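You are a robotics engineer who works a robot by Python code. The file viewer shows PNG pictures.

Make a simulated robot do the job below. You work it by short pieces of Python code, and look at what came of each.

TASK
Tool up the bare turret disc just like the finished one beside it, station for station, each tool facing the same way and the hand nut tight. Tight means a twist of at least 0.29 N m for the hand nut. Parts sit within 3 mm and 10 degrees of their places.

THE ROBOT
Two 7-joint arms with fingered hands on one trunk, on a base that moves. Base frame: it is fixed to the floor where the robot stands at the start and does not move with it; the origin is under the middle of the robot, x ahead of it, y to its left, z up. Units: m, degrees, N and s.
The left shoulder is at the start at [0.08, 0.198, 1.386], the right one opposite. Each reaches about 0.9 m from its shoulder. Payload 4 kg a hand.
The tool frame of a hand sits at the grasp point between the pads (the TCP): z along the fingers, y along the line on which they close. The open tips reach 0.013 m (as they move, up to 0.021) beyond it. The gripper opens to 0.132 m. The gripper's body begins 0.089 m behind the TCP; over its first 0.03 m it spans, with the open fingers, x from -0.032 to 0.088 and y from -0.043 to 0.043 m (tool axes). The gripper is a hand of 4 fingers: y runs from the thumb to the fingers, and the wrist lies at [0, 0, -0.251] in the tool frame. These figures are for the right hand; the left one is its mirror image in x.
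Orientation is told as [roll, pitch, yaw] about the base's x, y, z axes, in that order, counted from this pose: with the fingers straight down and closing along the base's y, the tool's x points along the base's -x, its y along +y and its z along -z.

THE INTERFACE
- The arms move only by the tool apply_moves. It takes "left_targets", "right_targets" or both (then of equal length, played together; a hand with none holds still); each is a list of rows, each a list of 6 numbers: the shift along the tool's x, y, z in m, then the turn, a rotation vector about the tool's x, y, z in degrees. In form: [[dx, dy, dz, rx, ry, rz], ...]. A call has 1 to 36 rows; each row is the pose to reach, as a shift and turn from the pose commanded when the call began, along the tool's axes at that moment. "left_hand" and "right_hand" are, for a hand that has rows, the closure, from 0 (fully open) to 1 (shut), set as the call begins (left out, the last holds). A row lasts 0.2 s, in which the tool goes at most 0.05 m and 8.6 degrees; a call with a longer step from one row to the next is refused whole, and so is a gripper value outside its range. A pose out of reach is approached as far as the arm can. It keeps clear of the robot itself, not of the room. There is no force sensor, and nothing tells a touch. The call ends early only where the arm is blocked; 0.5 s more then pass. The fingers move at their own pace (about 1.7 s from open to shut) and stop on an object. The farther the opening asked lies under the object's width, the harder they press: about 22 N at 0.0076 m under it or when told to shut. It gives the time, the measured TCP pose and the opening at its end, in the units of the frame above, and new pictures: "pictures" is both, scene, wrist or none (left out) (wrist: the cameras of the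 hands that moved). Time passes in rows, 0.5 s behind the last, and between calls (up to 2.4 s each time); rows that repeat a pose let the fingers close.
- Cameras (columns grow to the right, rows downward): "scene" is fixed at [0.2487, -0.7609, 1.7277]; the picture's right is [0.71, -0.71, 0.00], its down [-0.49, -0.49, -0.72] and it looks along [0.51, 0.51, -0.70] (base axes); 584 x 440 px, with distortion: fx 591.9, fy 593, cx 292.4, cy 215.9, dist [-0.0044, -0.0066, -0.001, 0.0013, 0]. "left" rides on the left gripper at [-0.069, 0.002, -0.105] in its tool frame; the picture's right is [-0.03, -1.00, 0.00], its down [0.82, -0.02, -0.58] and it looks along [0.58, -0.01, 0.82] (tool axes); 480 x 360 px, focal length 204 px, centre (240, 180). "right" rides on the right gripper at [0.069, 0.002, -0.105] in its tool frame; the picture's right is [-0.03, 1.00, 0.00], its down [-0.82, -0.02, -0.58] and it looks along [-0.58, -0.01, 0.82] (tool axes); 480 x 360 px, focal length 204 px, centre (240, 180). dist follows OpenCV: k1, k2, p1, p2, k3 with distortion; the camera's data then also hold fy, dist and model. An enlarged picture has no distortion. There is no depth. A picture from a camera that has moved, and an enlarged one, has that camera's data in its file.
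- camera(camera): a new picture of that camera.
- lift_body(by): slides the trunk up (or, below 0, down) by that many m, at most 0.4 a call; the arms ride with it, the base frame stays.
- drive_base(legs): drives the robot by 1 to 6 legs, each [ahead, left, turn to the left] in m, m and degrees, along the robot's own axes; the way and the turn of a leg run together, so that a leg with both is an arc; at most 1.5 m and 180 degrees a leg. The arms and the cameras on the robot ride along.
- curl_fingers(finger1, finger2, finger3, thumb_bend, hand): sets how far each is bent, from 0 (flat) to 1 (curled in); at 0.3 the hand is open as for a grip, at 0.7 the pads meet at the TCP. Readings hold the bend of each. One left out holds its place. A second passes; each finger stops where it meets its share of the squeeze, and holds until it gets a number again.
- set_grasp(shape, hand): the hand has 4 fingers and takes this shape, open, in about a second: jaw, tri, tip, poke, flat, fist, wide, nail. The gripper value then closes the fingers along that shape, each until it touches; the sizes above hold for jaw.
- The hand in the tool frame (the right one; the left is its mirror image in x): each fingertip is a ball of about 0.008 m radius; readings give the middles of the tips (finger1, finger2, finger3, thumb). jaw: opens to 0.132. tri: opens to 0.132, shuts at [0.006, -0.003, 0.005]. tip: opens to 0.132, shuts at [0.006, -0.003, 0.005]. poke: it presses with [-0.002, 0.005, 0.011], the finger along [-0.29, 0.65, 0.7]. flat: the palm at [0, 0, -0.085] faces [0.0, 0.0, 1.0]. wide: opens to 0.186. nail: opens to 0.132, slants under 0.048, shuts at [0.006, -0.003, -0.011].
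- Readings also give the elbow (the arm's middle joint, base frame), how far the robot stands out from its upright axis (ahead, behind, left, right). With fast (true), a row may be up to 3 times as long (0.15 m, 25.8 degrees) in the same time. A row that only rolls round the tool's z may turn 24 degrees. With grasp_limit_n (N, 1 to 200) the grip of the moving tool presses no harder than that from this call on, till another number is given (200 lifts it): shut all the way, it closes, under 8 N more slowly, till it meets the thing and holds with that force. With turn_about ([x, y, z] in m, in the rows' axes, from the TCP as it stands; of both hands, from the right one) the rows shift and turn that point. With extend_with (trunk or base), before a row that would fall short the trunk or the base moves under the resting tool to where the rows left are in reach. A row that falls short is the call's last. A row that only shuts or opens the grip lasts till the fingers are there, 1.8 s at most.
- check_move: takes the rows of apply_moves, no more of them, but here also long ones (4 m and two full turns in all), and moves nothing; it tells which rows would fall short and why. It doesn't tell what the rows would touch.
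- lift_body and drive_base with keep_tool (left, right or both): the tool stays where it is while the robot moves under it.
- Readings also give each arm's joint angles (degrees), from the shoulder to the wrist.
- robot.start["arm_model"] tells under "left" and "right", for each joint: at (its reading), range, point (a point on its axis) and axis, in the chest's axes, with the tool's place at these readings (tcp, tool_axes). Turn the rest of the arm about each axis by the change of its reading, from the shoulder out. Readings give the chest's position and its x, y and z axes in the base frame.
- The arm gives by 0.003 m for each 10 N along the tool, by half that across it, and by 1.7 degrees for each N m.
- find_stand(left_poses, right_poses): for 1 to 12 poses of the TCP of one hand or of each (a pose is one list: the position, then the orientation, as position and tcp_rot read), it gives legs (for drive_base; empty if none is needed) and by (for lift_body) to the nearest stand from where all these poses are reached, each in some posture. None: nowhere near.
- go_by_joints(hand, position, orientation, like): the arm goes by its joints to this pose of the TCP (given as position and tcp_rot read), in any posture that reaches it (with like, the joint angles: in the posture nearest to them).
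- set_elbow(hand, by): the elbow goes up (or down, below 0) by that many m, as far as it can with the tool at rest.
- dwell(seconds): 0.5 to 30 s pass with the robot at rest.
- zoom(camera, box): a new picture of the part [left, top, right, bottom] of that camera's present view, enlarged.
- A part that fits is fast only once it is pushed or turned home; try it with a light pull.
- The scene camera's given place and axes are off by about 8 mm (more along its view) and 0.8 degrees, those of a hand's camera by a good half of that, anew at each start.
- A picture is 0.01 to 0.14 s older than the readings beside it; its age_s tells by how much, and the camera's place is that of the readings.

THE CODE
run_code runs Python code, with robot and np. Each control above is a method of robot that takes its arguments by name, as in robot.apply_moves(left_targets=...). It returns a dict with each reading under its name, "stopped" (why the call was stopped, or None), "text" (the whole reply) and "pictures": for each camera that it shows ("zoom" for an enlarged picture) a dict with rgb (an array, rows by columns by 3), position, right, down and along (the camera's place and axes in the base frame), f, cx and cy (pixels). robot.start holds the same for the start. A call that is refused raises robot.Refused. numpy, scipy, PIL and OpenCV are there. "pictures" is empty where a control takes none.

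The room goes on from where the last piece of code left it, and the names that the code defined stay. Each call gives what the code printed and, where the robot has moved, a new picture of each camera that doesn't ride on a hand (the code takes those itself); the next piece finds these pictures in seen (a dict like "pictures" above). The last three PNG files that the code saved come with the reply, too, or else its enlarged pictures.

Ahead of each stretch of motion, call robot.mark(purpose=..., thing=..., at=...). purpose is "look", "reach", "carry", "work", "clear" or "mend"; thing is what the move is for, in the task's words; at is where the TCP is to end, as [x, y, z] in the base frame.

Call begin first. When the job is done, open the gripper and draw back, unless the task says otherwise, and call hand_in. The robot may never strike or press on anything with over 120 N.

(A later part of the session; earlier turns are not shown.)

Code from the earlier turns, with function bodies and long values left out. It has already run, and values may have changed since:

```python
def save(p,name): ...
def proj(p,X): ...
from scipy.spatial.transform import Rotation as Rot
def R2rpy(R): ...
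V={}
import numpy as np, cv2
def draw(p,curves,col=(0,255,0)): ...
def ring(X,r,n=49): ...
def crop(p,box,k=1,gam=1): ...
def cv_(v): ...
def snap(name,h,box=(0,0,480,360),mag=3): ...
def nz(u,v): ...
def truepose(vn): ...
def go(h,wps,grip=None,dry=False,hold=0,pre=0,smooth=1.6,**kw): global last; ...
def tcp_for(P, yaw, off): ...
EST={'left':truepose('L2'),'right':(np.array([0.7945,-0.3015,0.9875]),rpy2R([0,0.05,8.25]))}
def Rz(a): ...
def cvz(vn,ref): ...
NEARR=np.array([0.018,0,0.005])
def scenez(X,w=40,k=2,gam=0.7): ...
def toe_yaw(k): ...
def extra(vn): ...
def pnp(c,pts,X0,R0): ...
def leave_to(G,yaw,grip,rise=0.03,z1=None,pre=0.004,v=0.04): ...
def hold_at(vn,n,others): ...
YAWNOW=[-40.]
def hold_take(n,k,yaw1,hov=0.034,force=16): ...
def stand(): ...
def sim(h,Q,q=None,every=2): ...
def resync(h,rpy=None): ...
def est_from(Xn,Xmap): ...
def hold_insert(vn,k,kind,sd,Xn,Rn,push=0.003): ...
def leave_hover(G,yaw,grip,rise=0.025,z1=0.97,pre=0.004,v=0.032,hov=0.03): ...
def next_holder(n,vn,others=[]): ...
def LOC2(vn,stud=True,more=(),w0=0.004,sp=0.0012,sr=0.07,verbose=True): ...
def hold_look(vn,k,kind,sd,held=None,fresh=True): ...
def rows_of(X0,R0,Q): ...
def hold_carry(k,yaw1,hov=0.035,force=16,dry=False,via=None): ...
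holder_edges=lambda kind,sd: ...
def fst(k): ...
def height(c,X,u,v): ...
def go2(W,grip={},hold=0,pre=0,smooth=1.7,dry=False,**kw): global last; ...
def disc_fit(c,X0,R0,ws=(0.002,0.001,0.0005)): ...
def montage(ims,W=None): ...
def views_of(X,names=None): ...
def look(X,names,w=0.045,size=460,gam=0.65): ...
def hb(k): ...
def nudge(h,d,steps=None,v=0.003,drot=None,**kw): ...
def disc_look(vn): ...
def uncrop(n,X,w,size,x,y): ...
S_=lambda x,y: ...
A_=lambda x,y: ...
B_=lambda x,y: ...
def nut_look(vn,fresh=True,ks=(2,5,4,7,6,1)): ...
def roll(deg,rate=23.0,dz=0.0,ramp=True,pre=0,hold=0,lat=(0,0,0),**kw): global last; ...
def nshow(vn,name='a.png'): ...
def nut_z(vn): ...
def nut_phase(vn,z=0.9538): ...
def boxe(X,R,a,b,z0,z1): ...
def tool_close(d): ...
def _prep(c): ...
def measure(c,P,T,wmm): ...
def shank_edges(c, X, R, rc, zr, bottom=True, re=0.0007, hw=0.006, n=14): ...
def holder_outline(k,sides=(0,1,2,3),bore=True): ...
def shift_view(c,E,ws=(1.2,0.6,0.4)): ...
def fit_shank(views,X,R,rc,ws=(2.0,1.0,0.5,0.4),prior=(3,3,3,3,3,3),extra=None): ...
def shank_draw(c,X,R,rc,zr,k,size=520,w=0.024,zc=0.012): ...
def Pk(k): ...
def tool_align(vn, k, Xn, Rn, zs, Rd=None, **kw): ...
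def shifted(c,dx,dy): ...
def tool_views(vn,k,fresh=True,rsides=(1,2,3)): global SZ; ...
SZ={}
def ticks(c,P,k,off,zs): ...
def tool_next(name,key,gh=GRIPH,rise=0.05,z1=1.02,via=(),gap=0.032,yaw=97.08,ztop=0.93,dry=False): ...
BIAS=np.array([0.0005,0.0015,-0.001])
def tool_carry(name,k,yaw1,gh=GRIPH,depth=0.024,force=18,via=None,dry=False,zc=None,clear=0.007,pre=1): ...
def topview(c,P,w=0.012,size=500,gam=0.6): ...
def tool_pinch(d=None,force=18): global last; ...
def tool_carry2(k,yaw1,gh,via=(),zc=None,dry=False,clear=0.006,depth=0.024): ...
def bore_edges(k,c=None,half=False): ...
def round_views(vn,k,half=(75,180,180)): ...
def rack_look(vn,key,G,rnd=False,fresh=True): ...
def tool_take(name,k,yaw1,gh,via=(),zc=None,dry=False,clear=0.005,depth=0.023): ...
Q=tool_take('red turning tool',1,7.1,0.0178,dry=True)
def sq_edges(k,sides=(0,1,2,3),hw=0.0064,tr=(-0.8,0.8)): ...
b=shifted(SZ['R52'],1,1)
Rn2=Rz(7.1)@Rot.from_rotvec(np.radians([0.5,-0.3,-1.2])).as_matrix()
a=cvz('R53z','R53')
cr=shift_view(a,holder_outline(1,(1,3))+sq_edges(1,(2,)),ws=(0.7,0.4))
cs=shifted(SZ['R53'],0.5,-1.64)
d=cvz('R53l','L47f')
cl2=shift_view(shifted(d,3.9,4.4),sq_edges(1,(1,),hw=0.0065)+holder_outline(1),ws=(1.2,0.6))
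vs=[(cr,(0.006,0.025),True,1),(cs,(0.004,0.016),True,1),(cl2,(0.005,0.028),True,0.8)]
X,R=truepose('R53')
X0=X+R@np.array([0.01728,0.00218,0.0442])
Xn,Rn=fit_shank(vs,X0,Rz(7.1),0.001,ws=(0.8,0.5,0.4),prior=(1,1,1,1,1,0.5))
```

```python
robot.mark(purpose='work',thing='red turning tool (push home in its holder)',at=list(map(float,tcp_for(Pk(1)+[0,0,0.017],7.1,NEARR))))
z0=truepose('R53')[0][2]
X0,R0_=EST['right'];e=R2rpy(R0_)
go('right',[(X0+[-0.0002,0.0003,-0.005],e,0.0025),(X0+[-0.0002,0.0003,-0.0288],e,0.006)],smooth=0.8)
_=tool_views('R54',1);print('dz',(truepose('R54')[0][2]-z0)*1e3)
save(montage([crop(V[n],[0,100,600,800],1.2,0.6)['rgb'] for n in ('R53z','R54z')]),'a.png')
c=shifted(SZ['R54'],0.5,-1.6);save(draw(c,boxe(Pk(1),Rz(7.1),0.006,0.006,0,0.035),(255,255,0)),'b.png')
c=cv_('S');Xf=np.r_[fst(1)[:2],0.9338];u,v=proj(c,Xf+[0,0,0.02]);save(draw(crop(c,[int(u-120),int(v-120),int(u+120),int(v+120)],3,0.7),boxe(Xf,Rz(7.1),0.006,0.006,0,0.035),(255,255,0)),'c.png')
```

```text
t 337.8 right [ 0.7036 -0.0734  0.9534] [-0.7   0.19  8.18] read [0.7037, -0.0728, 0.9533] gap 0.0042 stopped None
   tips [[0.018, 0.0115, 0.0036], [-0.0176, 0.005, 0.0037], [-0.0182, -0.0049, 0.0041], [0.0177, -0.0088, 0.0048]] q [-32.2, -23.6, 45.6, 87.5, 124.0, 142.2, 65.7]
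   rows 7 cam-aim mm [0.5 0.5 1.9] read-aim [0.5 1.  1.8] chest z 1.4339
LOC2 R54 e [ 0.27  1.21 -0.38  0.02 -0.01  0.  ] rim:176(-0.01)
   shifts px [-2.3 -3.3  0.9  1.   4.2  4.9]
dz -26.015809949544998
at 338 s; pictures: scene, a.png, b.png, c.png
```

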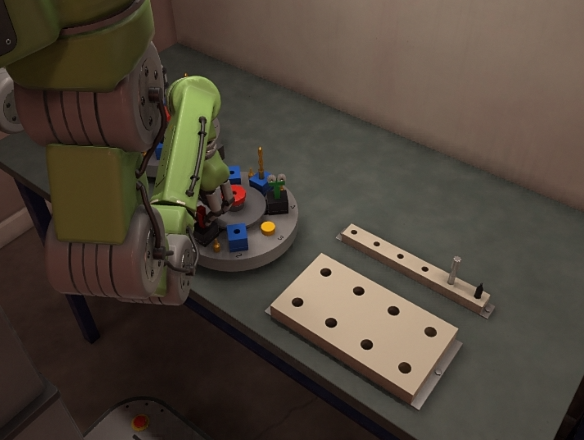

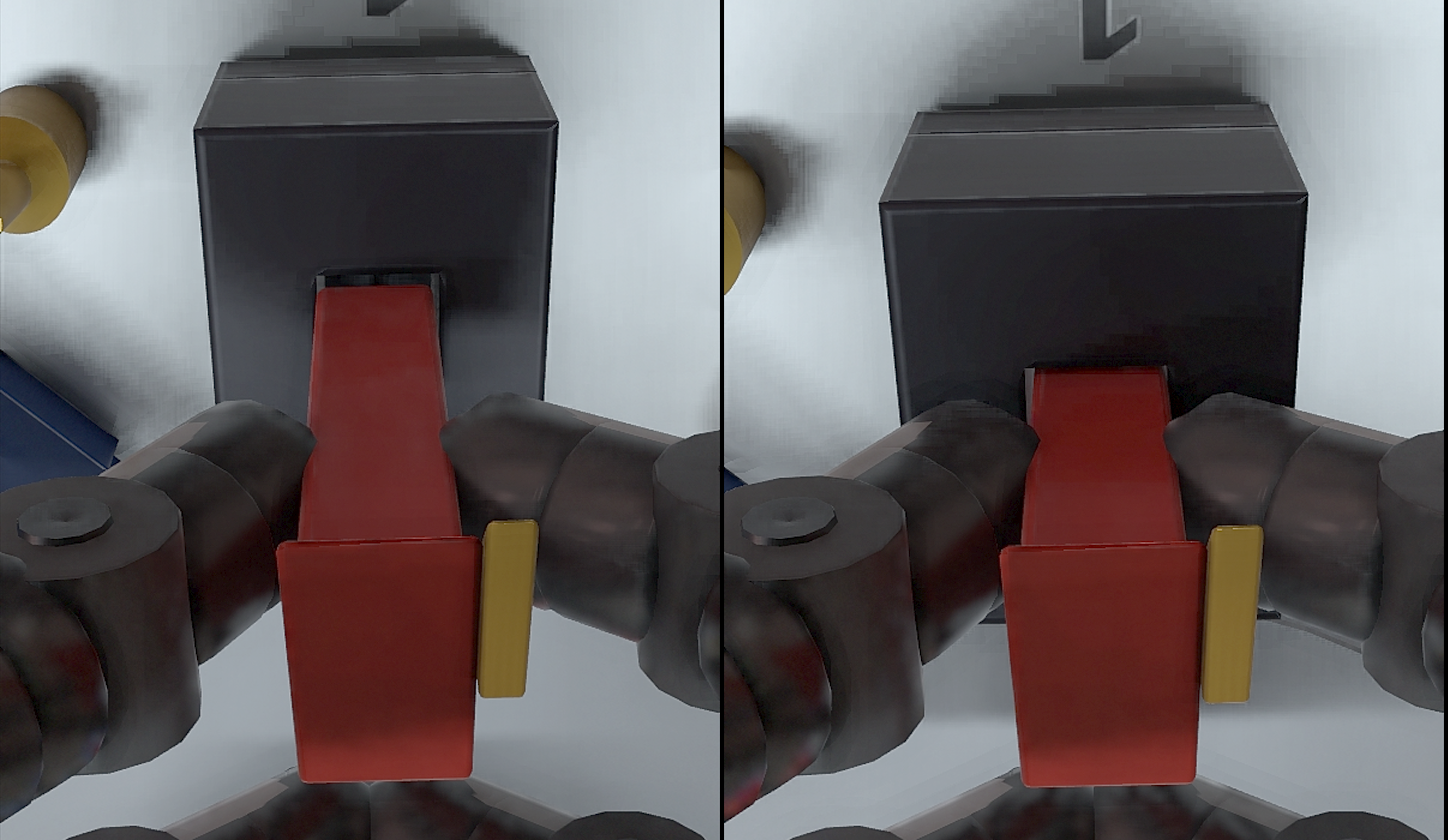

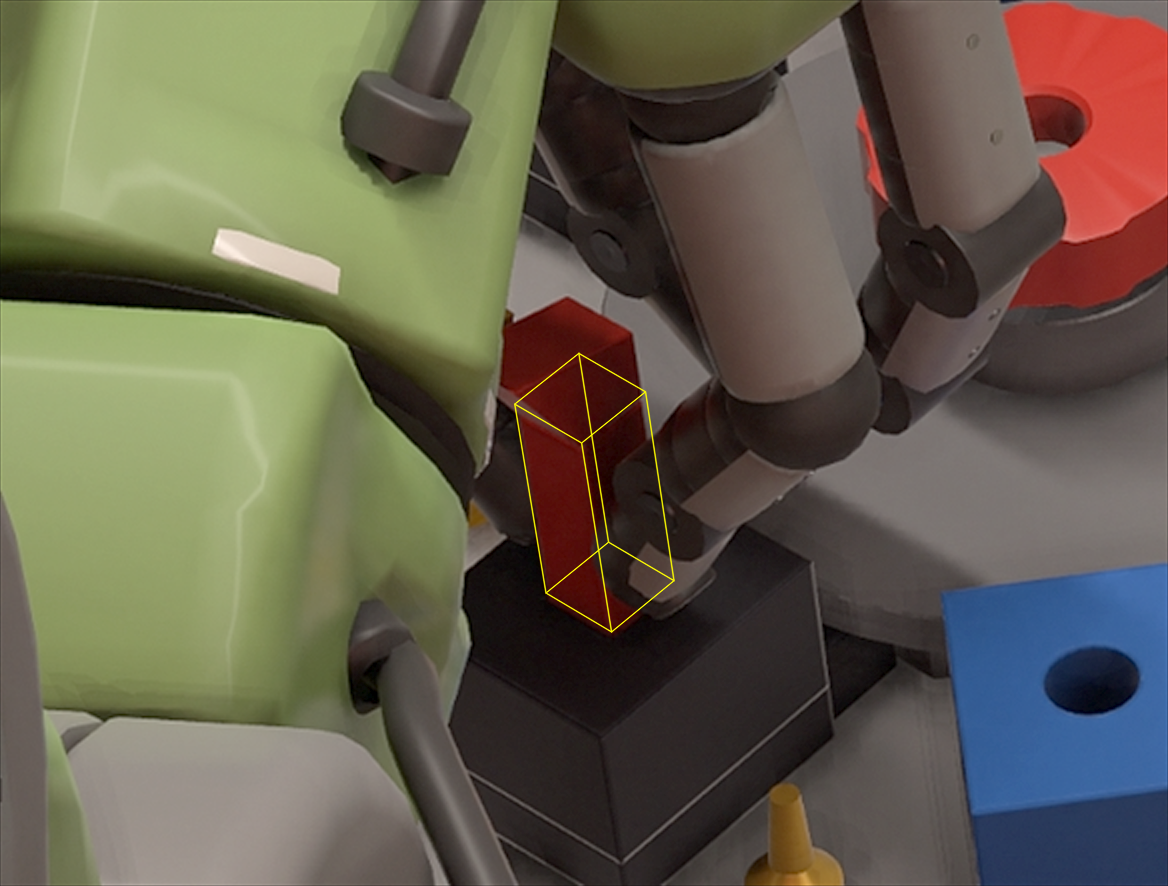

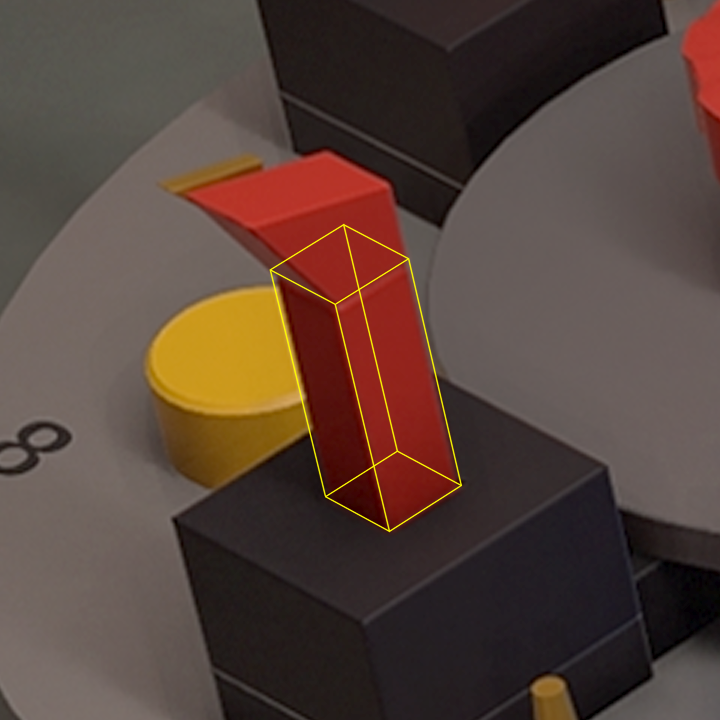

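```python
Q=tool_next('silver reamer','reamer',gh=0.0145,rise=0.048,z1=1.016,ztop=0.945,dry=True);print(Q.round(3));sim('right',Q,every=5)
G=tool_next('silver reamer','reamer',gh=0.0145,rise=0.048,z1=1.016,ztop=0.945)
X,R=rack_look('R55','reamer',G,rnd=True)
```

```text
26 rows every row is in reach
right fingertips at the last pose, as now bent (base frame): [[0.944, -0.475, 0.882], [0.947, -0.439, 0.882], [0.957, -0.437, 0.882], [0.965, -0.473, 0.881]]
[[ 0.703 -0.074  0.952 -0.497  0.305  8.298]
 [ 0.703 -0.074  0.954 -0.497  0.305  8.298]
 [ 0.703 -0.074  0.961 -0.458  0.282  8.298]
 [ 0.703 -0.074  0.978 -0.346  0.212  8.298]
 [ 0.705 -0.077  0.997 -0.201  0.124  9.105]
 [ 0.717 -0.094  1.011 -0.051  0.031 13.054]
 [ 0.733 -0.12   1.013  0.     0.    19.136]
 [ 0.751 -0.147  1.011  0.     0.    25.524]
 [ 0.768 -0.174  1.008  0.     0.    31.912]
 [ 0.786 -0.201  1.005  0.     0.    38.3  ]
 [ 0.803 -0.227  1.002  0.     0.    44.688]
 [ 0.821 -0.254  1.     0.     0.    51.076]
 [ 0.838 -0.281  0.997  0.     0.    57.464]
 [ 0.856 -0.308  0.994  0.     0.    63.852]
 [ 0.873 -0.335  0.991  0.     0.    70.24 ]
 [ 0.891 -0.362  0.989  0.     0.    76.628]
 [ 0.908 -0.388  0.986  0.     0.    83.016]
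 [ 0.926 -0.415  0.983  0.     0.    89.398]
 [ 0.94  -0.438  0.976  0.     0.    94.277]
 [ 0.95  -0.452  0.962  0.     0.    96.461]
 [ 0.953 -0.457  0.945  0.     0.    97.079]
 [ 0.953 -0.457  0.928  0.     0.    97.08 ]
 [ 0.953 -0.457  0.91   0.     0.    97.08 ]
 [ 0.953 -0.457  0.897  0.     0.    97.08 ]
 [ 0.953 -0.457  0.889  0.     0.    97.08 ]
 [ 0.953 -0.457  0.886  0.     0.    97.08 ]]
   0 [ 0.703 -0.074  0.952] [-32. -23.  45.  88. 125. 142.  66.] 0.0 j3pt [ 0.021 -0.232 -0.154]
   5 [ 0.717 -0.094  1.011] [-27. -31.  64.  82. 116. 153.  47.] 0.0 j3pt [ 0.    -0.237 -0.143]
   10 [ 0.803 -0.227  1.002] [ -1. -29.  70.  68. 125. 142.  -1.] 0.0 j3pt [-0.002 -0.198 -0.147]
   15 [ 0.891 -0.362  0.989] [ 18.  -6.  64.  45. 134. 129. -44.] 0.0 j3pt [ 0.061 -0.191 -0.167]
   20 [ 0.953 -0.457  0.945] [ 27.  22.  40.  28. 145. 110. -62.] 0.0 j3pt [ 0.134 -0.225 -0.155]
   25 [ 0.953 -0.457  0.886] [ 27.  28.  28.  26. 150.  97. -56.] 0.0 j3pt [ 0.148 -0.232 -0.148]
t 345.3 right [ 0.9536 -0.4552  0.8866] [ 0.12  0.19 97.29] read [0.9536, -0.4574, 0.887] gap 0.0305 stopped None
   tips [[0.0181, 0.0243, 0.0053], [-0.0178, 0.0243, 0.005], [-0.0183, -0.0239, 0.0051], [0.0189, -0.0236, 0.0058]] q [26.7, 26.1, 30.5, 24.9, 150.0, 97.8, -56.3]
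   rows 26 cam-aim mm [0.7 1.8 0.1] read-aim [ 0.7 -0.4  0.5] chest z 1.4329
e [-0.08 -0.61 -0.57] tcp-G (u,v,z) [ 0.04 -0.34  0.5 ] [ 0.12  0.19 97.29]
at 345 s; pictures: scene, a.png, b.png
```

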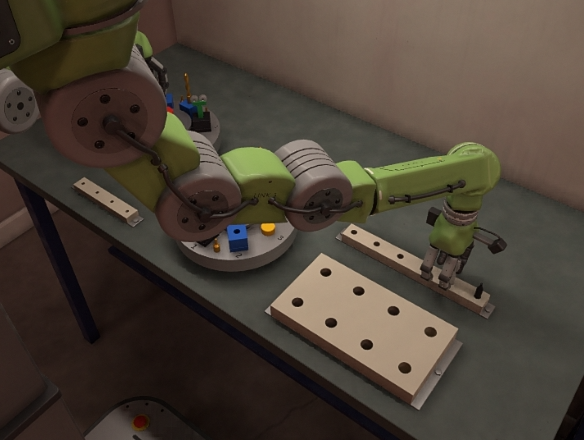

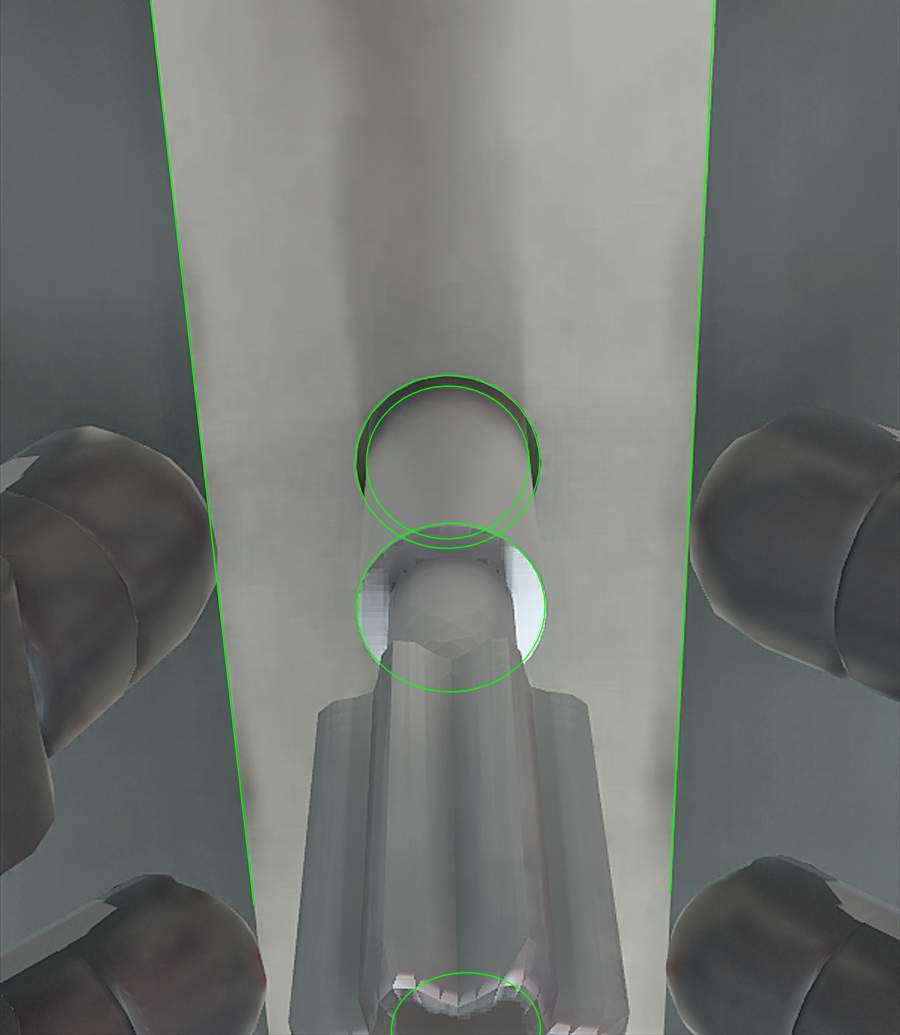

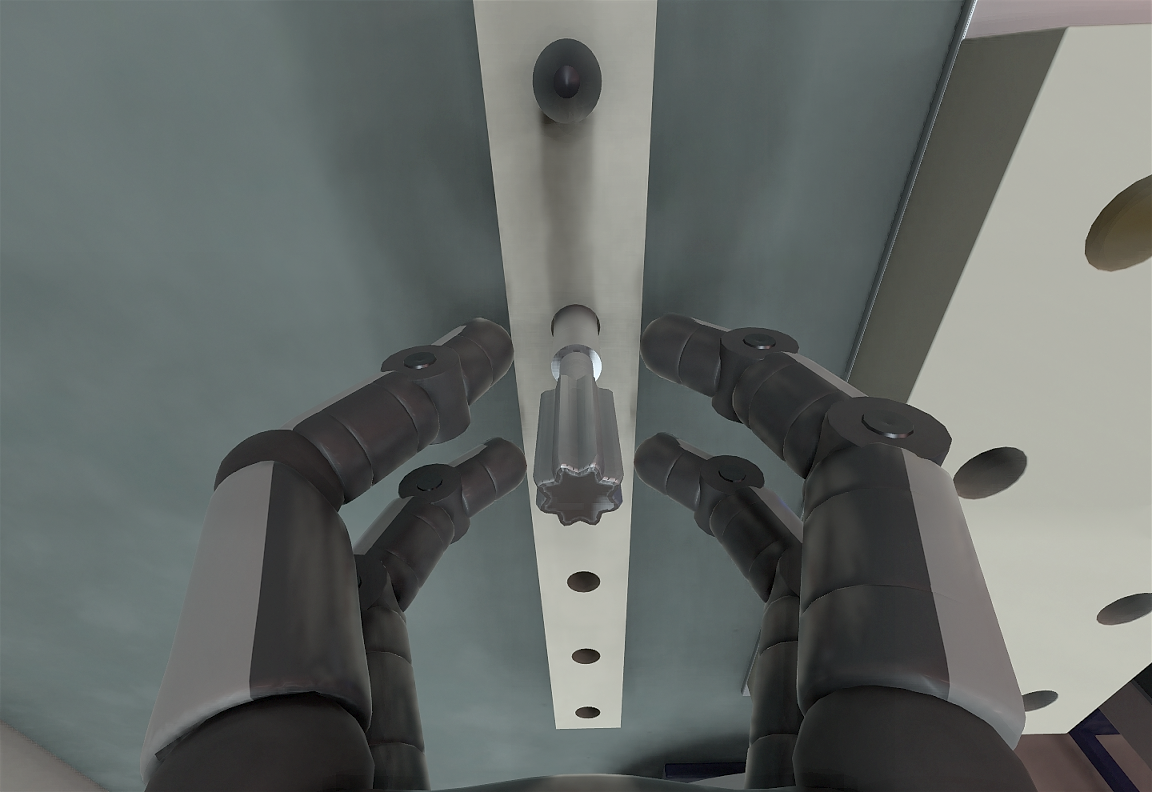

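```python
def tool_take2(name,k,yaw1,gh,P,dry=False,clear=0.005,depth=0.023):
    G=EST['right'][0].copy();yaw0=YAWNOW[0]
    T=tcp_for(Pk(k)+[0,0,gh+depth+clear],yaw1,NEARR)-BIAS
    if not dry: robot.mark(purpose='carry',thing='%s to station %d'%(name,k),at=list(map(float,tcp_for(Pk(k)+[0,0,gh],yaw1,NEARR))))
    a=G+[0,0,0.036];P=[np.array(p) for p in P(G,T)]
    L=np.cumsum([np.linalg.norm(p-q) for p,q in zip(P,[a]+P[:-1])]);f=(L-L[0]*0.7)/(L[-1]-L[0]*0.7)
    W=[(G+[0,0,0.001],yaw0,0.0003),(G+[0,0,0.008],yaw0,0.004),(a,yaw0,0.011)]+[(p,yaw0+g*(yaw1-yaw0),0.033,8.4) for p,g in zip(P,f)]+[(T+[0,0,0.01],yaw1,0.022),(T,yaw1,0.008)]
    r=go('right',W,smooth=1.4,dry=dry,grip=1,grasp_limit_n=20)
    if not dry: YAWNOW[0]=yaw1
    return r
PP=lambda G,T:[G*[1,1,0]+[-0.002,0.012,0.965],G*[1,1,0]+[-0.02,0.075,1.015],(0.87,-0.19,1.07),(0.84,-0.04,1.075),T*[1,1,0]+[0,-0.002,1.06]]
Q=tool_take2('silver reamer',6,52.1,0.015,PP,dry=True);print(Q.round(3));sim('right',Q,every=4)
tool_pinch(force=20)
snap('R56z','right',(190,60,290,200),6)
tool_take2('silver reamer',6,52.1,0.015,PP)
cr,cs,cl2=tool_views('R57',6,rsides=(0,1,3))
save(montage([crop(V[n],[0,100,600,840],1.2,0.6)['rgb'] for n in ('R56z','R57z')]),'a.png');save(cs,'b.png');save(crop(cl2,[0,0,480,420],2,0.6),'c.png')
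```

```text
30 rows every row is in reach
right fingertips at the last pose, as now bent (base frame): [[0.809, 0.021, 0.977], [0.831, 0.049, 0.977], [0.869, 0.02, 0.977], [0.846, -0.01, 0.976]]
[[ 0.953 -0.457  0.887  0.     0.    97.08 ]
 [ 0.953 -0.457  0.887  0.     0.    97.08 ]
 [ 0.953 -0.457  0.887  0.     0.    97.08 ]
 [ 0.953 -0.457  0.888  0.     0.    97.08 ]
 [ 0.953 -0.457  0.891  0.     0.    97.08 ]
 [ 0.953 -0.457  0.897  0.     0.    97.08 ]
 [ 0.953 -0.457  0.908  0.     0.    97.08 ]
 [ 0.953 -0.456  0.92   0.     0.    97.034]
 [ 0.952 -0.451  0.943  0.     0.    96.511]
 [ 0.948 -0.436  0.971  0.     0.    94.898]
 [ 0.941 -0.412  0.991  0.     0.    92.157]
 [ 0.934 -0.386  1.01   0.     0.    89.293]
 [ 0.925 -0.357  1.022  0.     0.    86.429]
 [ 0.915 -0.327  1.031  0.     0.    83.565]
 [ 0.905 -0.297  1.039  0.     0.    80.701]
 [ 0.895 -0.267  1.048  0.     0.    77.836]
 [ 0.885 -0.237  1.057  0.     0.    74.972]
 [ 0.875 -0.206  1.065  0.     0.    72.108]
 [ 0.867 -0.175  1.07   0.     0.    69.244]
 [ 0.861 -0.143  1.072  0.     0.    66.38 ]
 [ 0.854 -0.111  1.073  0.     0.    63.515]
 [ 0.848 -0.078  1.074  0.     0.    60.651]
 [ 0.842 -0.046  1.074  0.     0.    57.787]
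 [ 0.839 -0.014  1.068  0.     0.    54.923]
 [ 0.839  0.012  1.057  0.     0.    52.611]
 [ 0.838  0.018  1.038  0.     0.    52.1  ]
 [ 0.838  0.019  1.016  0.     0.    52.1  ]
 [ 0.838  0.019  0.996  0.     0.    52.1  ]
 [ 0.838  0.019  0.986  0.     0.    52.1  ]
 [ 0.838  0.019  0.983  0.     0.    52.1  ]]
   0 [ 0.953 -0.457  0.887] [ 27.  27.  30.  25. 150.  97. -56.] 0.0 j3pt [ 0.146 -0.231 -0.149]
   4 [ 0.953 -0.457  0.891] [ 27.  26.  31.  25. 150.  98. -57.] 0.0 j3pt [ 0.144 -0.23  -0.15 ]
   8 [ 0.952 -0.451  0.943] [ 26.  20.  43.  27. 145. 110. -61.] 0.0 j3pt [ 0.13  -0.222 -0.157]
   12 [ 0.925 -0.357  1.022] [ 17.   2.  66.  36. 132. 131. -53.] 0.0 j3pt [ 0.083 -0.198 -0.167]
   16 [ 0.885 -0.237  1.057] [  2. -11.  77.  44. 123. 144. -36.] 0.0 j3pt [ 0.048 -0.196 -0.165]
   20 [ 0.854 -0.111  1.073] [-15.  -9.  75.  48. 117. 151. -13.] 0.0 j3pt [ 0.054 -0.203 -0.166]
   24 [0.839 0.012 1.057] [-30.   8.  56.  49. 120. 148.  15.] 0.0 j3pt [ 0.098 -0.186 -0.166]
   28 [0.838 0.019 0.986] [-30.  11.  42.  53. 131. 133.  27.] 0.0 j3pt [ 0.105 -0.181 -0.165]
   29 [0.838 0.019 0.983] [-30.  11.  41.  53. 132. 132.  27.] 0.0 j3pt [ 0.105 -0.181 -0.165]
t 346.8 right [ 0.9536 -0.4553  0.8866] [ 0.12  0.19 97.29] read [0.9537, -0.4575, 0.887] gap 0.0062 stopped None
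   tips [[0.0185, 0.0144, 0.0051], [-0.0184, 0.0072, 0.0051], [-0.018, -0.0066, 0.0063], [0.0188, -0.0139, 0.005]] q [26.7, 26.2, 30.4, 24.9, 150.0, 97.8, -56.3]
t 353.7 right [0.84   0.0209 0.9832] [-0.06 -0.04 52.17] read [0.8388, 0.0219, 0.9845] gap 0.0058 stopped None
   tips [[0.018, 0.0089, 0.0045], [-0.0183, 0.005, 0.0033], [-0.0181, -0.004, 0.0043], [0.0183, -0.0114, 0.0038]] q [-30.3, 9.9, 42.7, 51.9, 131.9, 131.5, 27.6]
   rows 30 cam-aim mm [1.7 1.6 0.4] read-aim [0.4 2.6 1.7] chest z 1.4322
LOC2 R57 e [ 0.24  0.24 -0.33  0.   -0.    0.  ] rim:100(-0.00)
   shifts px [-2.2  1.5 -0.5  0.9  2.1  4.7]
at 354 s; pictures: scene, a.png, b.png, c.png
```

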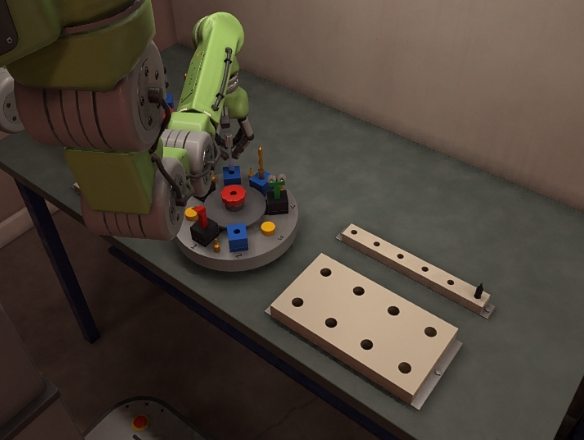

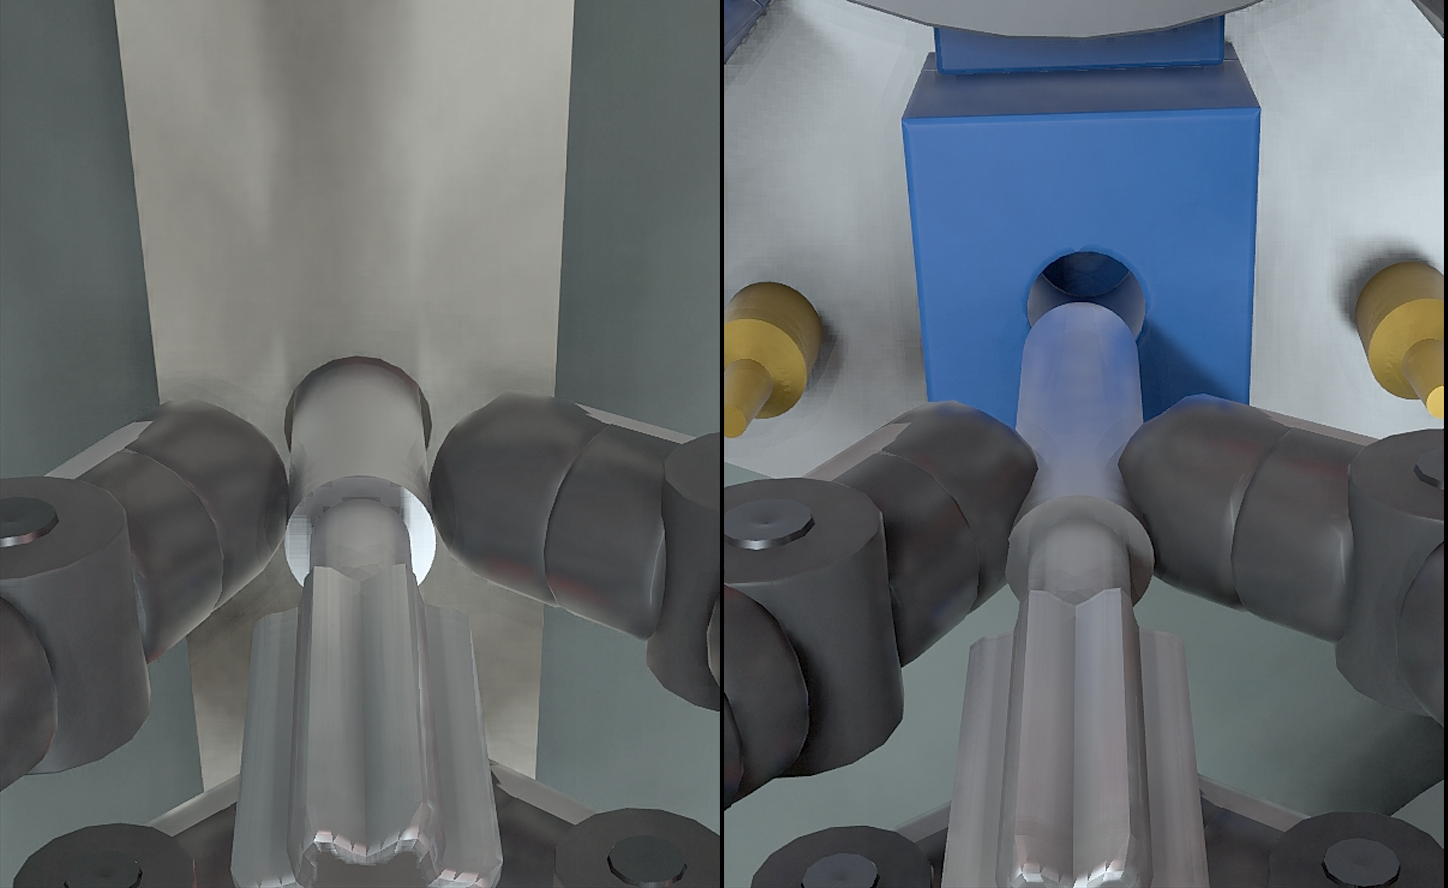

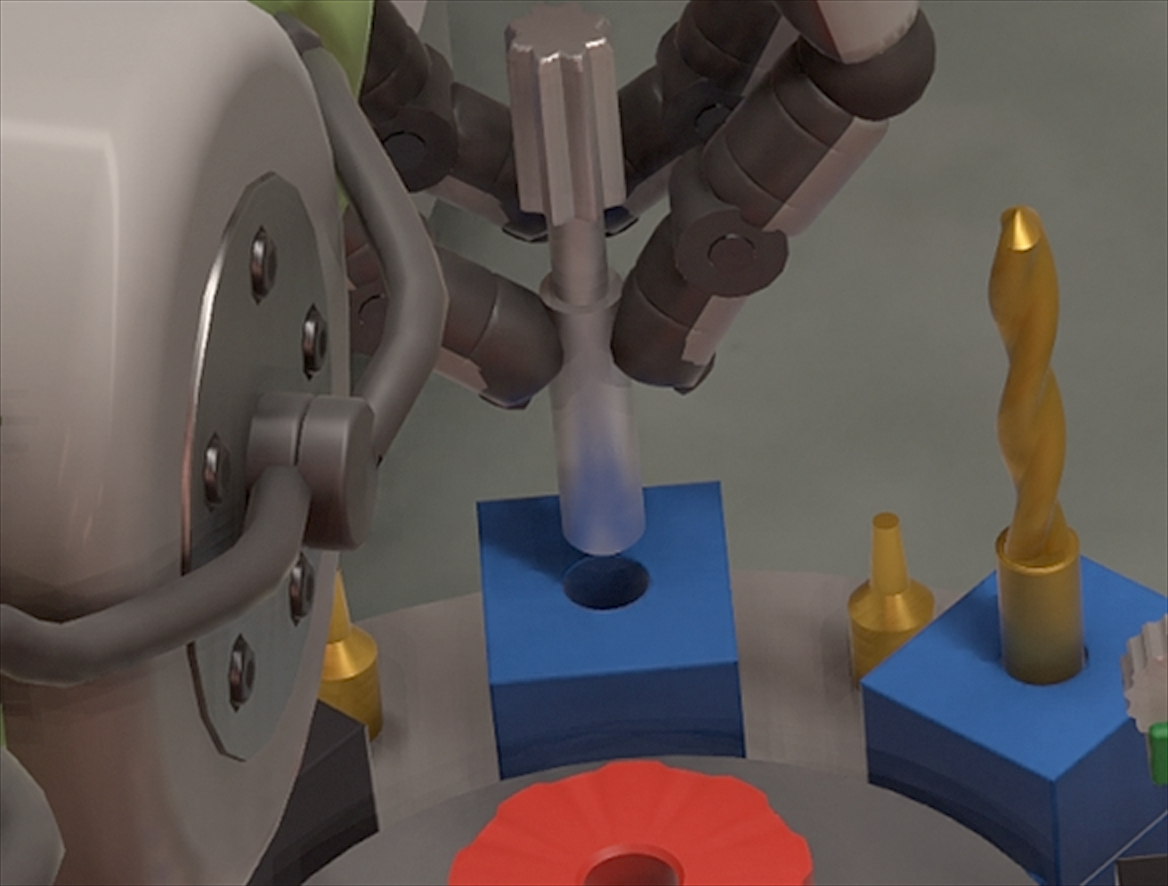

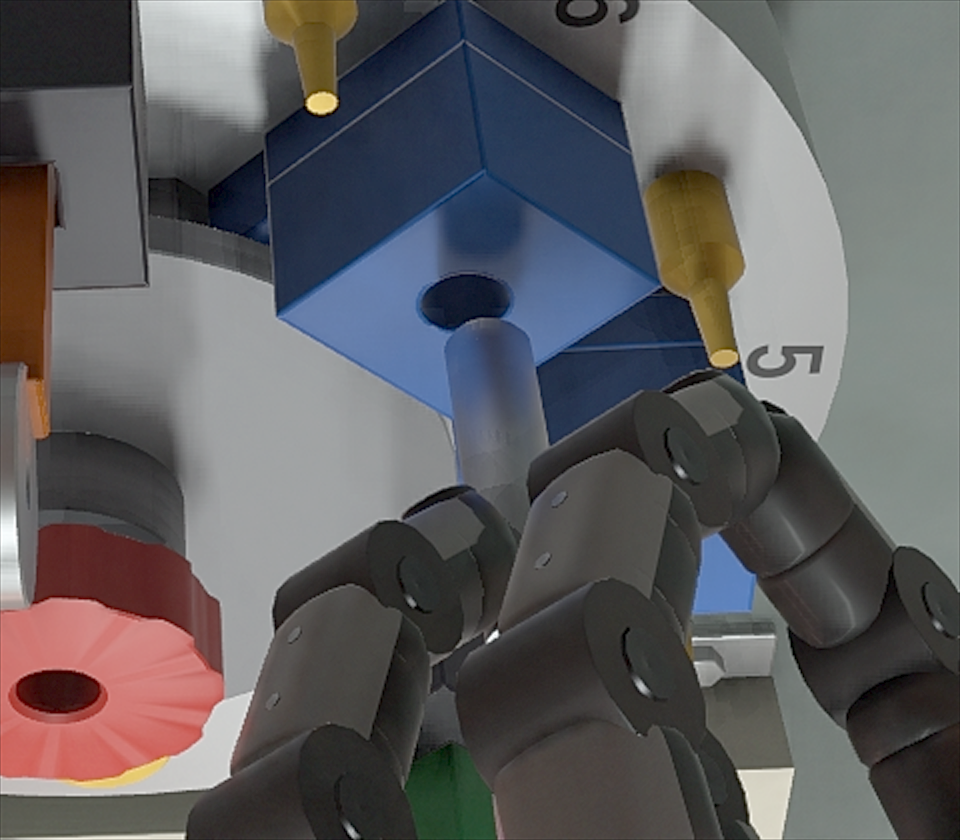

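```python
cr,cs,cl2=round_views('R57',6,half=(75,180,110))
vs=[(cr,(0.002,0.018),True,1),(cs,(0.002,0.024),True,1),(cl2,(0.003,0.022),True,0.8)]
X,R=truepose('R57');X0=X+R@np.array([0.0168,-0.0005,0.0415])
Xn,Rn=fit_shank(vs,X0,np.eye(3),0.006,ws=(2,1.2,0.6,0.4),prior=(3,3,3,2,2,0.01))
print((Xn-Pk(6))*1e3,Rn[:,2],'in tool',(R.T@(Xn-X)*1e3).round(2))
save(montage([shank_draw(c,Xn,Rn,0.006,zr,6,w=0.03,zc=0.008) for c,zr,_,_ in vs]),'a.png')
cur=[ring(Xn+Rn[:,2]*z,r) for z,r in((0,0.006),(0.046,0.006),(0.0895,0.008))]
save(montage([draw(crop(cv_('R57'),[620,300,830,720],2.1,0.6),cur)['rgb'] if isinstance(draw(cs,cur),dict) else draw(crop(cv_('R57'),[620,300,830,720],2.1,0.6),cur),draw(crop(cs,[400,0,800,650],1.35,1),cur)]),'b.png')
```

```text
shifts px [-2.4  1.  -0.8 -0.7  3.2  3.9]
   res [(14, -0.09), (14, -0.07), (14, -0.01), (13, 0.15), (11, 0.1), (14, -0.01), (12, 0.08), (13, -0.03), (13, -0.02)]
[2.0235 1.4031 7.7259] [-0.0124 -0.0194  0.9997] in tool [16.79  0.25 41.31]
Traceback (most recent call last):
  File "code177", line 8, in <module>
    save(montage([draw(crop(cv_('R57'),[620,300,830,720],2.1,0.6),cur)['rgb'] if isinstance(draw(cs,cur),dict) else draw(crop(cv_('R57'),[620,300,830,720],2.1,0.6),cur),draw(crop(cs,[400,0,800,650],1.35,1),cur)]),'b.png')
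         ~~~~~~~^^^^^^^^^^^^^^^^^^^^^^^^^^^^^^^^^^^^^^^^^^^^^^^^^^^^^^^^^^^^^^^^^^^^^^^^^^^^^^^^^^^^^^^^^^^^^^^^^^^^^^^^^^^^^^^^^^^^^^^^^^^^^^^^^^^^^^^^^^^^^^^^^^^^^^^^^^^^^^^^^^^^^^^^^^^^^^^^^^^^^^^^^^^^^^^^^^^^
  File "code115", line 2, in montage
    H=max(i.shape[0] for i in ims);return np.hstack([np.pad(i,((0,H-i.shape[0]),(0,4),(0,0))) for i in ims])
  File "code115", line 2, in <genexpr>
    H=max(i.shape[0] for i in ims);return np.hstack([np.pad(i,((0,H-i.shape[0]),(0,4),(0,0))) for i in ims])
          ^^^^^^^
AttributeError: 'dict' object has no attribute 'shape'
at 354 s; pictures: a.png
```

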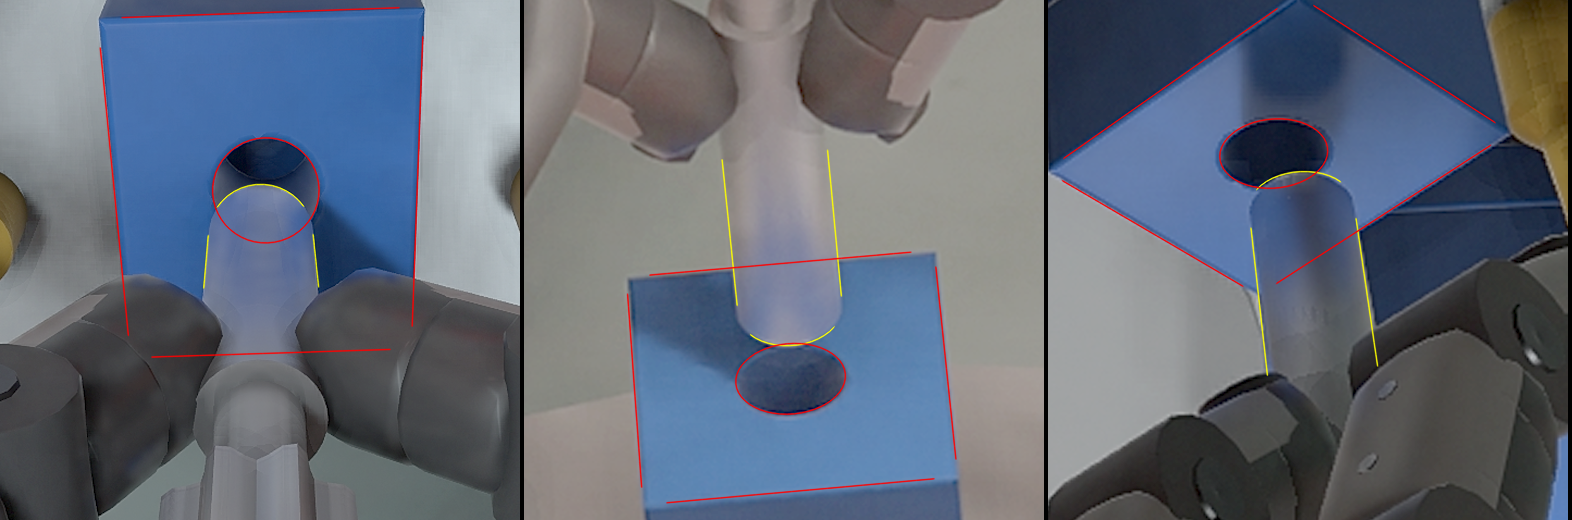

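```python
nudge('right',[-0.0017,-0.0011,-0.0058],steps=[[-0.0017,-0.0011,-0.003]],v=0.003)
_=tool_views('R58',6,rsides=(0,1,3))
a=cvz('R58z','R58');cr=shift_view(a,holder_outline(6,(0,1,3)),ws=(0.9,0.5,0.4));cs=shifted(SZ['R58'],-0.8,-0.7)
d=cvz('R58l','L47f');cl2=shift_view(shifted(d,3.2,3.9),bore_edges(6,d,70)+holder_outline(6),ws=(1.0,0.6))
vs=[(cr,(0.004,0.018),False,1),(cs,(0.004,0.022),True,1),(cl2,(0.004,0.022),True,0.8)]
X,R=truepose('R58');X0=X+R@np.array([0.01679,0.00025,0.0413]);print('by hand',(X0-Pk(6))*1e3)
Xn,Rn=fit_shank(vs,X0,np.eye(3),0.006,ws=(0.8,0.5,0.4),prior=(1,1,1,0.3,0.3,0.01))
print((Xn-Pk(6))*1e3,Rn[:,2],'in tool',(R.T@(Xn-X)*1e3).round(2))
save(montage([shank_draw(c,Xn,Rn,0.006,zr,6,w=0.02,zc=0.004) for c,zr,_,_ in vs]),'a.png')
```

```text
t 354.6 right [0.8381 0.0177 0.9752] [-0.18 -0.1  52.29] read [0.8365, 0.02, 0.9754] gap 0.0058 stopped None
   tips [[0.018, 0.0089, 0.0045], [-0.0183, 0.005, 0.0033], [-0.0181, -0.004, 0.0043], [0.0183, -0.0114, 0.0038]] q [-30.4, 9.3, 42.0, 52.5, 132.6, 130.4, 28.4]
   rows 3 cam-aim mm [ 1.4 -0.5 -1.7] read-aim [-0.2  1.8 -1.6] chest z 1.4322
LOC2 R58 e [-1.45  1.71  0.33  0.    0.01 -0.  ] rim:73(-0.01)
   shifts px [ 1.5 -0.2 -0.5  0.9  3.5  3.5]
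by hand [-1.5164 -0.3318  0.4495]
   res [(14, 0.02), (12, 0.04), (14, 0.07), (14, -0.06), (11, -0.08), (11, -0.01), (13, 0.06), (12, 0.06)]
[-1.2819 -0.7931 -0.0098] [0.016  0.0049 0.9999] in tool [17.01 -0.22 41.76]
at 355 s; pictures: scene, a.png
```

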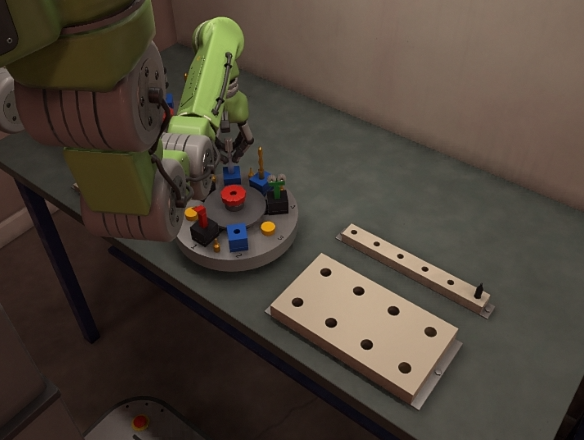

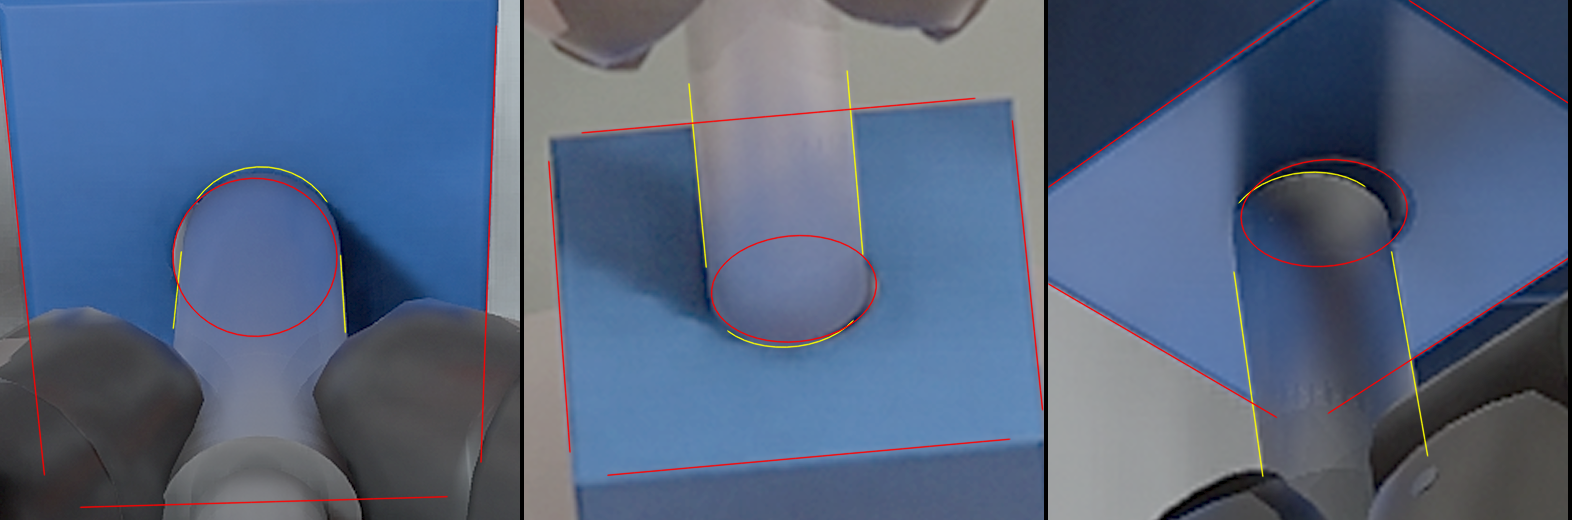

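```python
robot.mark(purpose='work',thing='silver reamer (push home in its holder)',at=list(map(float,tcp_for(Pk(6)+[0,0,0.014],52.1,NEARR))))
z0=truepose('R58')[0][2]
X0,R0_=EST['right'];e=R2rpy(R0_)
go('right',[(X0+[0.0012,0.0006,0.0004],e,0.0008),(X0+[0.0012,0.0006,-0.005],e,0.002)],smooth=0.4)
_=tool_views('R59',6,rsides=(0,1,3));X,R=truepose('R59');print('dz',(X[2]-z0)*1e3,'by hand',(X+R@np.array([0.0169,0.0,0.0415])-Pk(6))*1e3)
a=cvz('R59z','R59');cs=shifted(SZ['R59'],-0.8,-0.7);cl2=shifted(cvz('R59l','L47f'),3.2,3.9)
save(montage([shank_draw(c,Pk(6)-[0,0,0.005],np.eye(3),0.006,(0.008,0.025),6,w=0.02,zc=0.009) for c in (a,cs,cl2)]),'a.png')
```

```text
t 355.9 right [0.8383 0.0204 0.9704] [-0.05 -0.11 52.23] read [0.8381, 0.0195, 0.9703] gap 0.0058 stopped None
   tips [[0.018, 0.0089, 0.0045], [-0.0183, 0.005, 0.0033], [-0.0181, -0.004, 0.0043], [0.0183, -0.0114, 0.0038]] q [-30.3, 10.0, 40.8, 52.3, 133.5, 129.1, 29.1]
   rows 5 cam-aim mm [ 0.5  1.6 -1.5] read-aim [ 0.2  0.7 -1.7] chest z 1.4322
LOC2 R59 e [ 0.36 -0.71 -0.08 -0.   -0.    0.  ] rim:70(-0.01)
   shifts px [-1.3  0.1 -0.5  0.9 -2.4  0. ]
dz -5.192258054886434 by hand [ 0.6344 -0.1952 -4.947 ]
at 356 s; pictures: scene, a.png
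```

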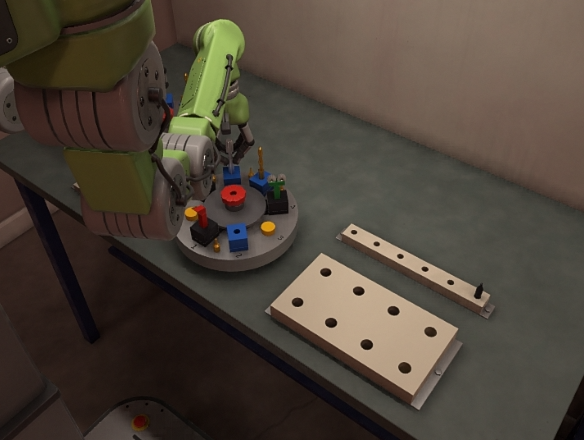

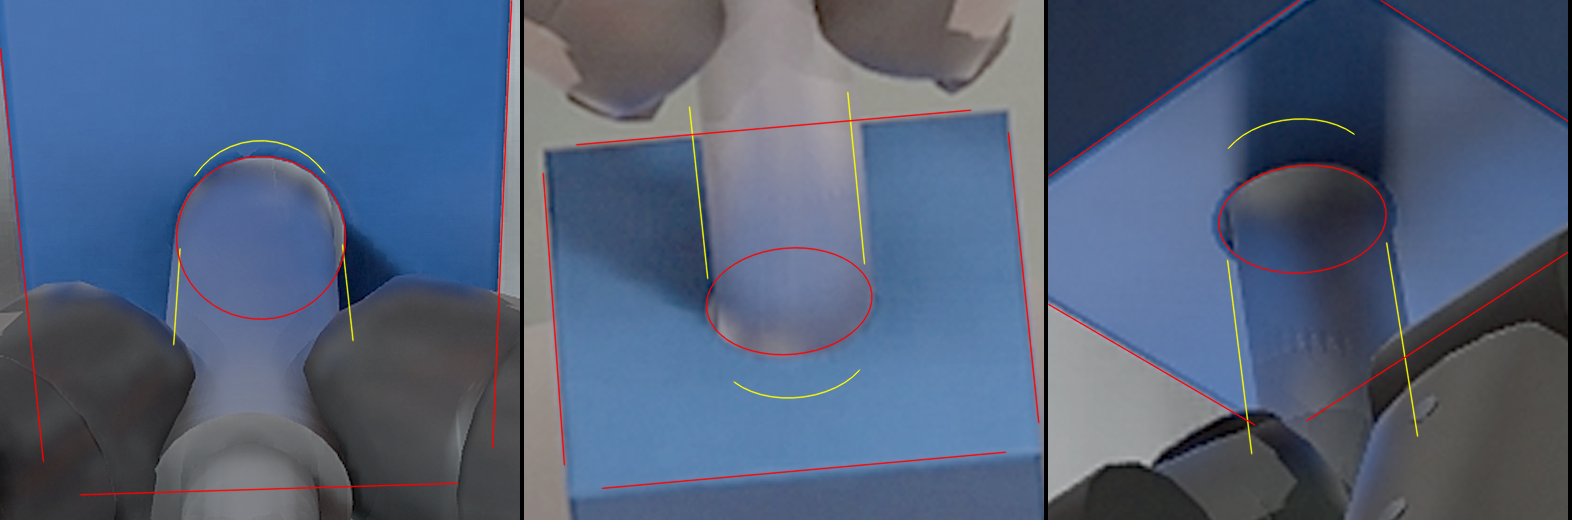

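```python
z0=truepose('R59')[0][2]
X0,R0_=EST['right'];e=R2rpy(R0_)
go('right',[(X0+[-0.0005,0.0003,-0.004],e,0.004),(X0+[-0.0005,0.0003,-0.0228],e,0.006)],smooth=0.6)
_=tool_views('R60',6,rsides=(0,1,3));X,R=truepose('R60');print('dz',(X[2]-z0)*1e3,'by hand',(X+R@np.array([0.0169,0.0,0.0415])-Pk(6))*1e3)
cs=scenez(Pk(6)+[0,0,0.035],w=40,k=2)
save(draw(cs,[ring(Pk(6)+[0,0,0.0225],0.006),ring(Pk(6)*[1,1,0]+[0,0,1.000],0.007),ring(Pk(6),0.0063)],(255,0,0)),'b.png')
c=cv_('S');Xf=np.r_[fst(6)[:2],0.9338];u,v=proj(c,Xf+[0,0,0.035]);save(draw(crop(c,[int(u-120),int(v-120),int(u+120),int(v+120)],3,0.7),[ring(Xf+[0,0,0.0225],0.006),ring(Xf*[1,1,0]+[0,0,1.000],0.007),ring(Xf,0.0063)],(255,0,0)),'c.png')
```

```text
t 357.3 right [0.8387 0.0187 0.9527] [-0.1  -0.27 52.19] read [0.837, 0.0199, 0.9514] gap 0.0059 stopped None
   tips [[0.018, 0.0089, 0.0045], [-0.0183, 0.005, 0.0033], [-0.0181, -0.004, 0.0043], [0.0183, -0.0114, 0.0038]] q [-30.3, 10.9, 37.3, 52.3, 136.1, 124.9, 31.8]
   rows 5 cam-aim mm [ 1.4 -0.4  3.6] read-aim [-0.4  0.8  2.2] chest z 1.4338
LOC2 R60 e [-0.39  1.1  -1.3   0.01  0.   -0.  ] rim:66(-0.01)
   shifts px [-2.2 -1.4 -0.4  2.4  1.4  6.6]
dz -18.923279893386603 by hand [  0.3535  -0.0655 -23.9179]
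at 357 s; pictures: scene, b.png, c.png
```

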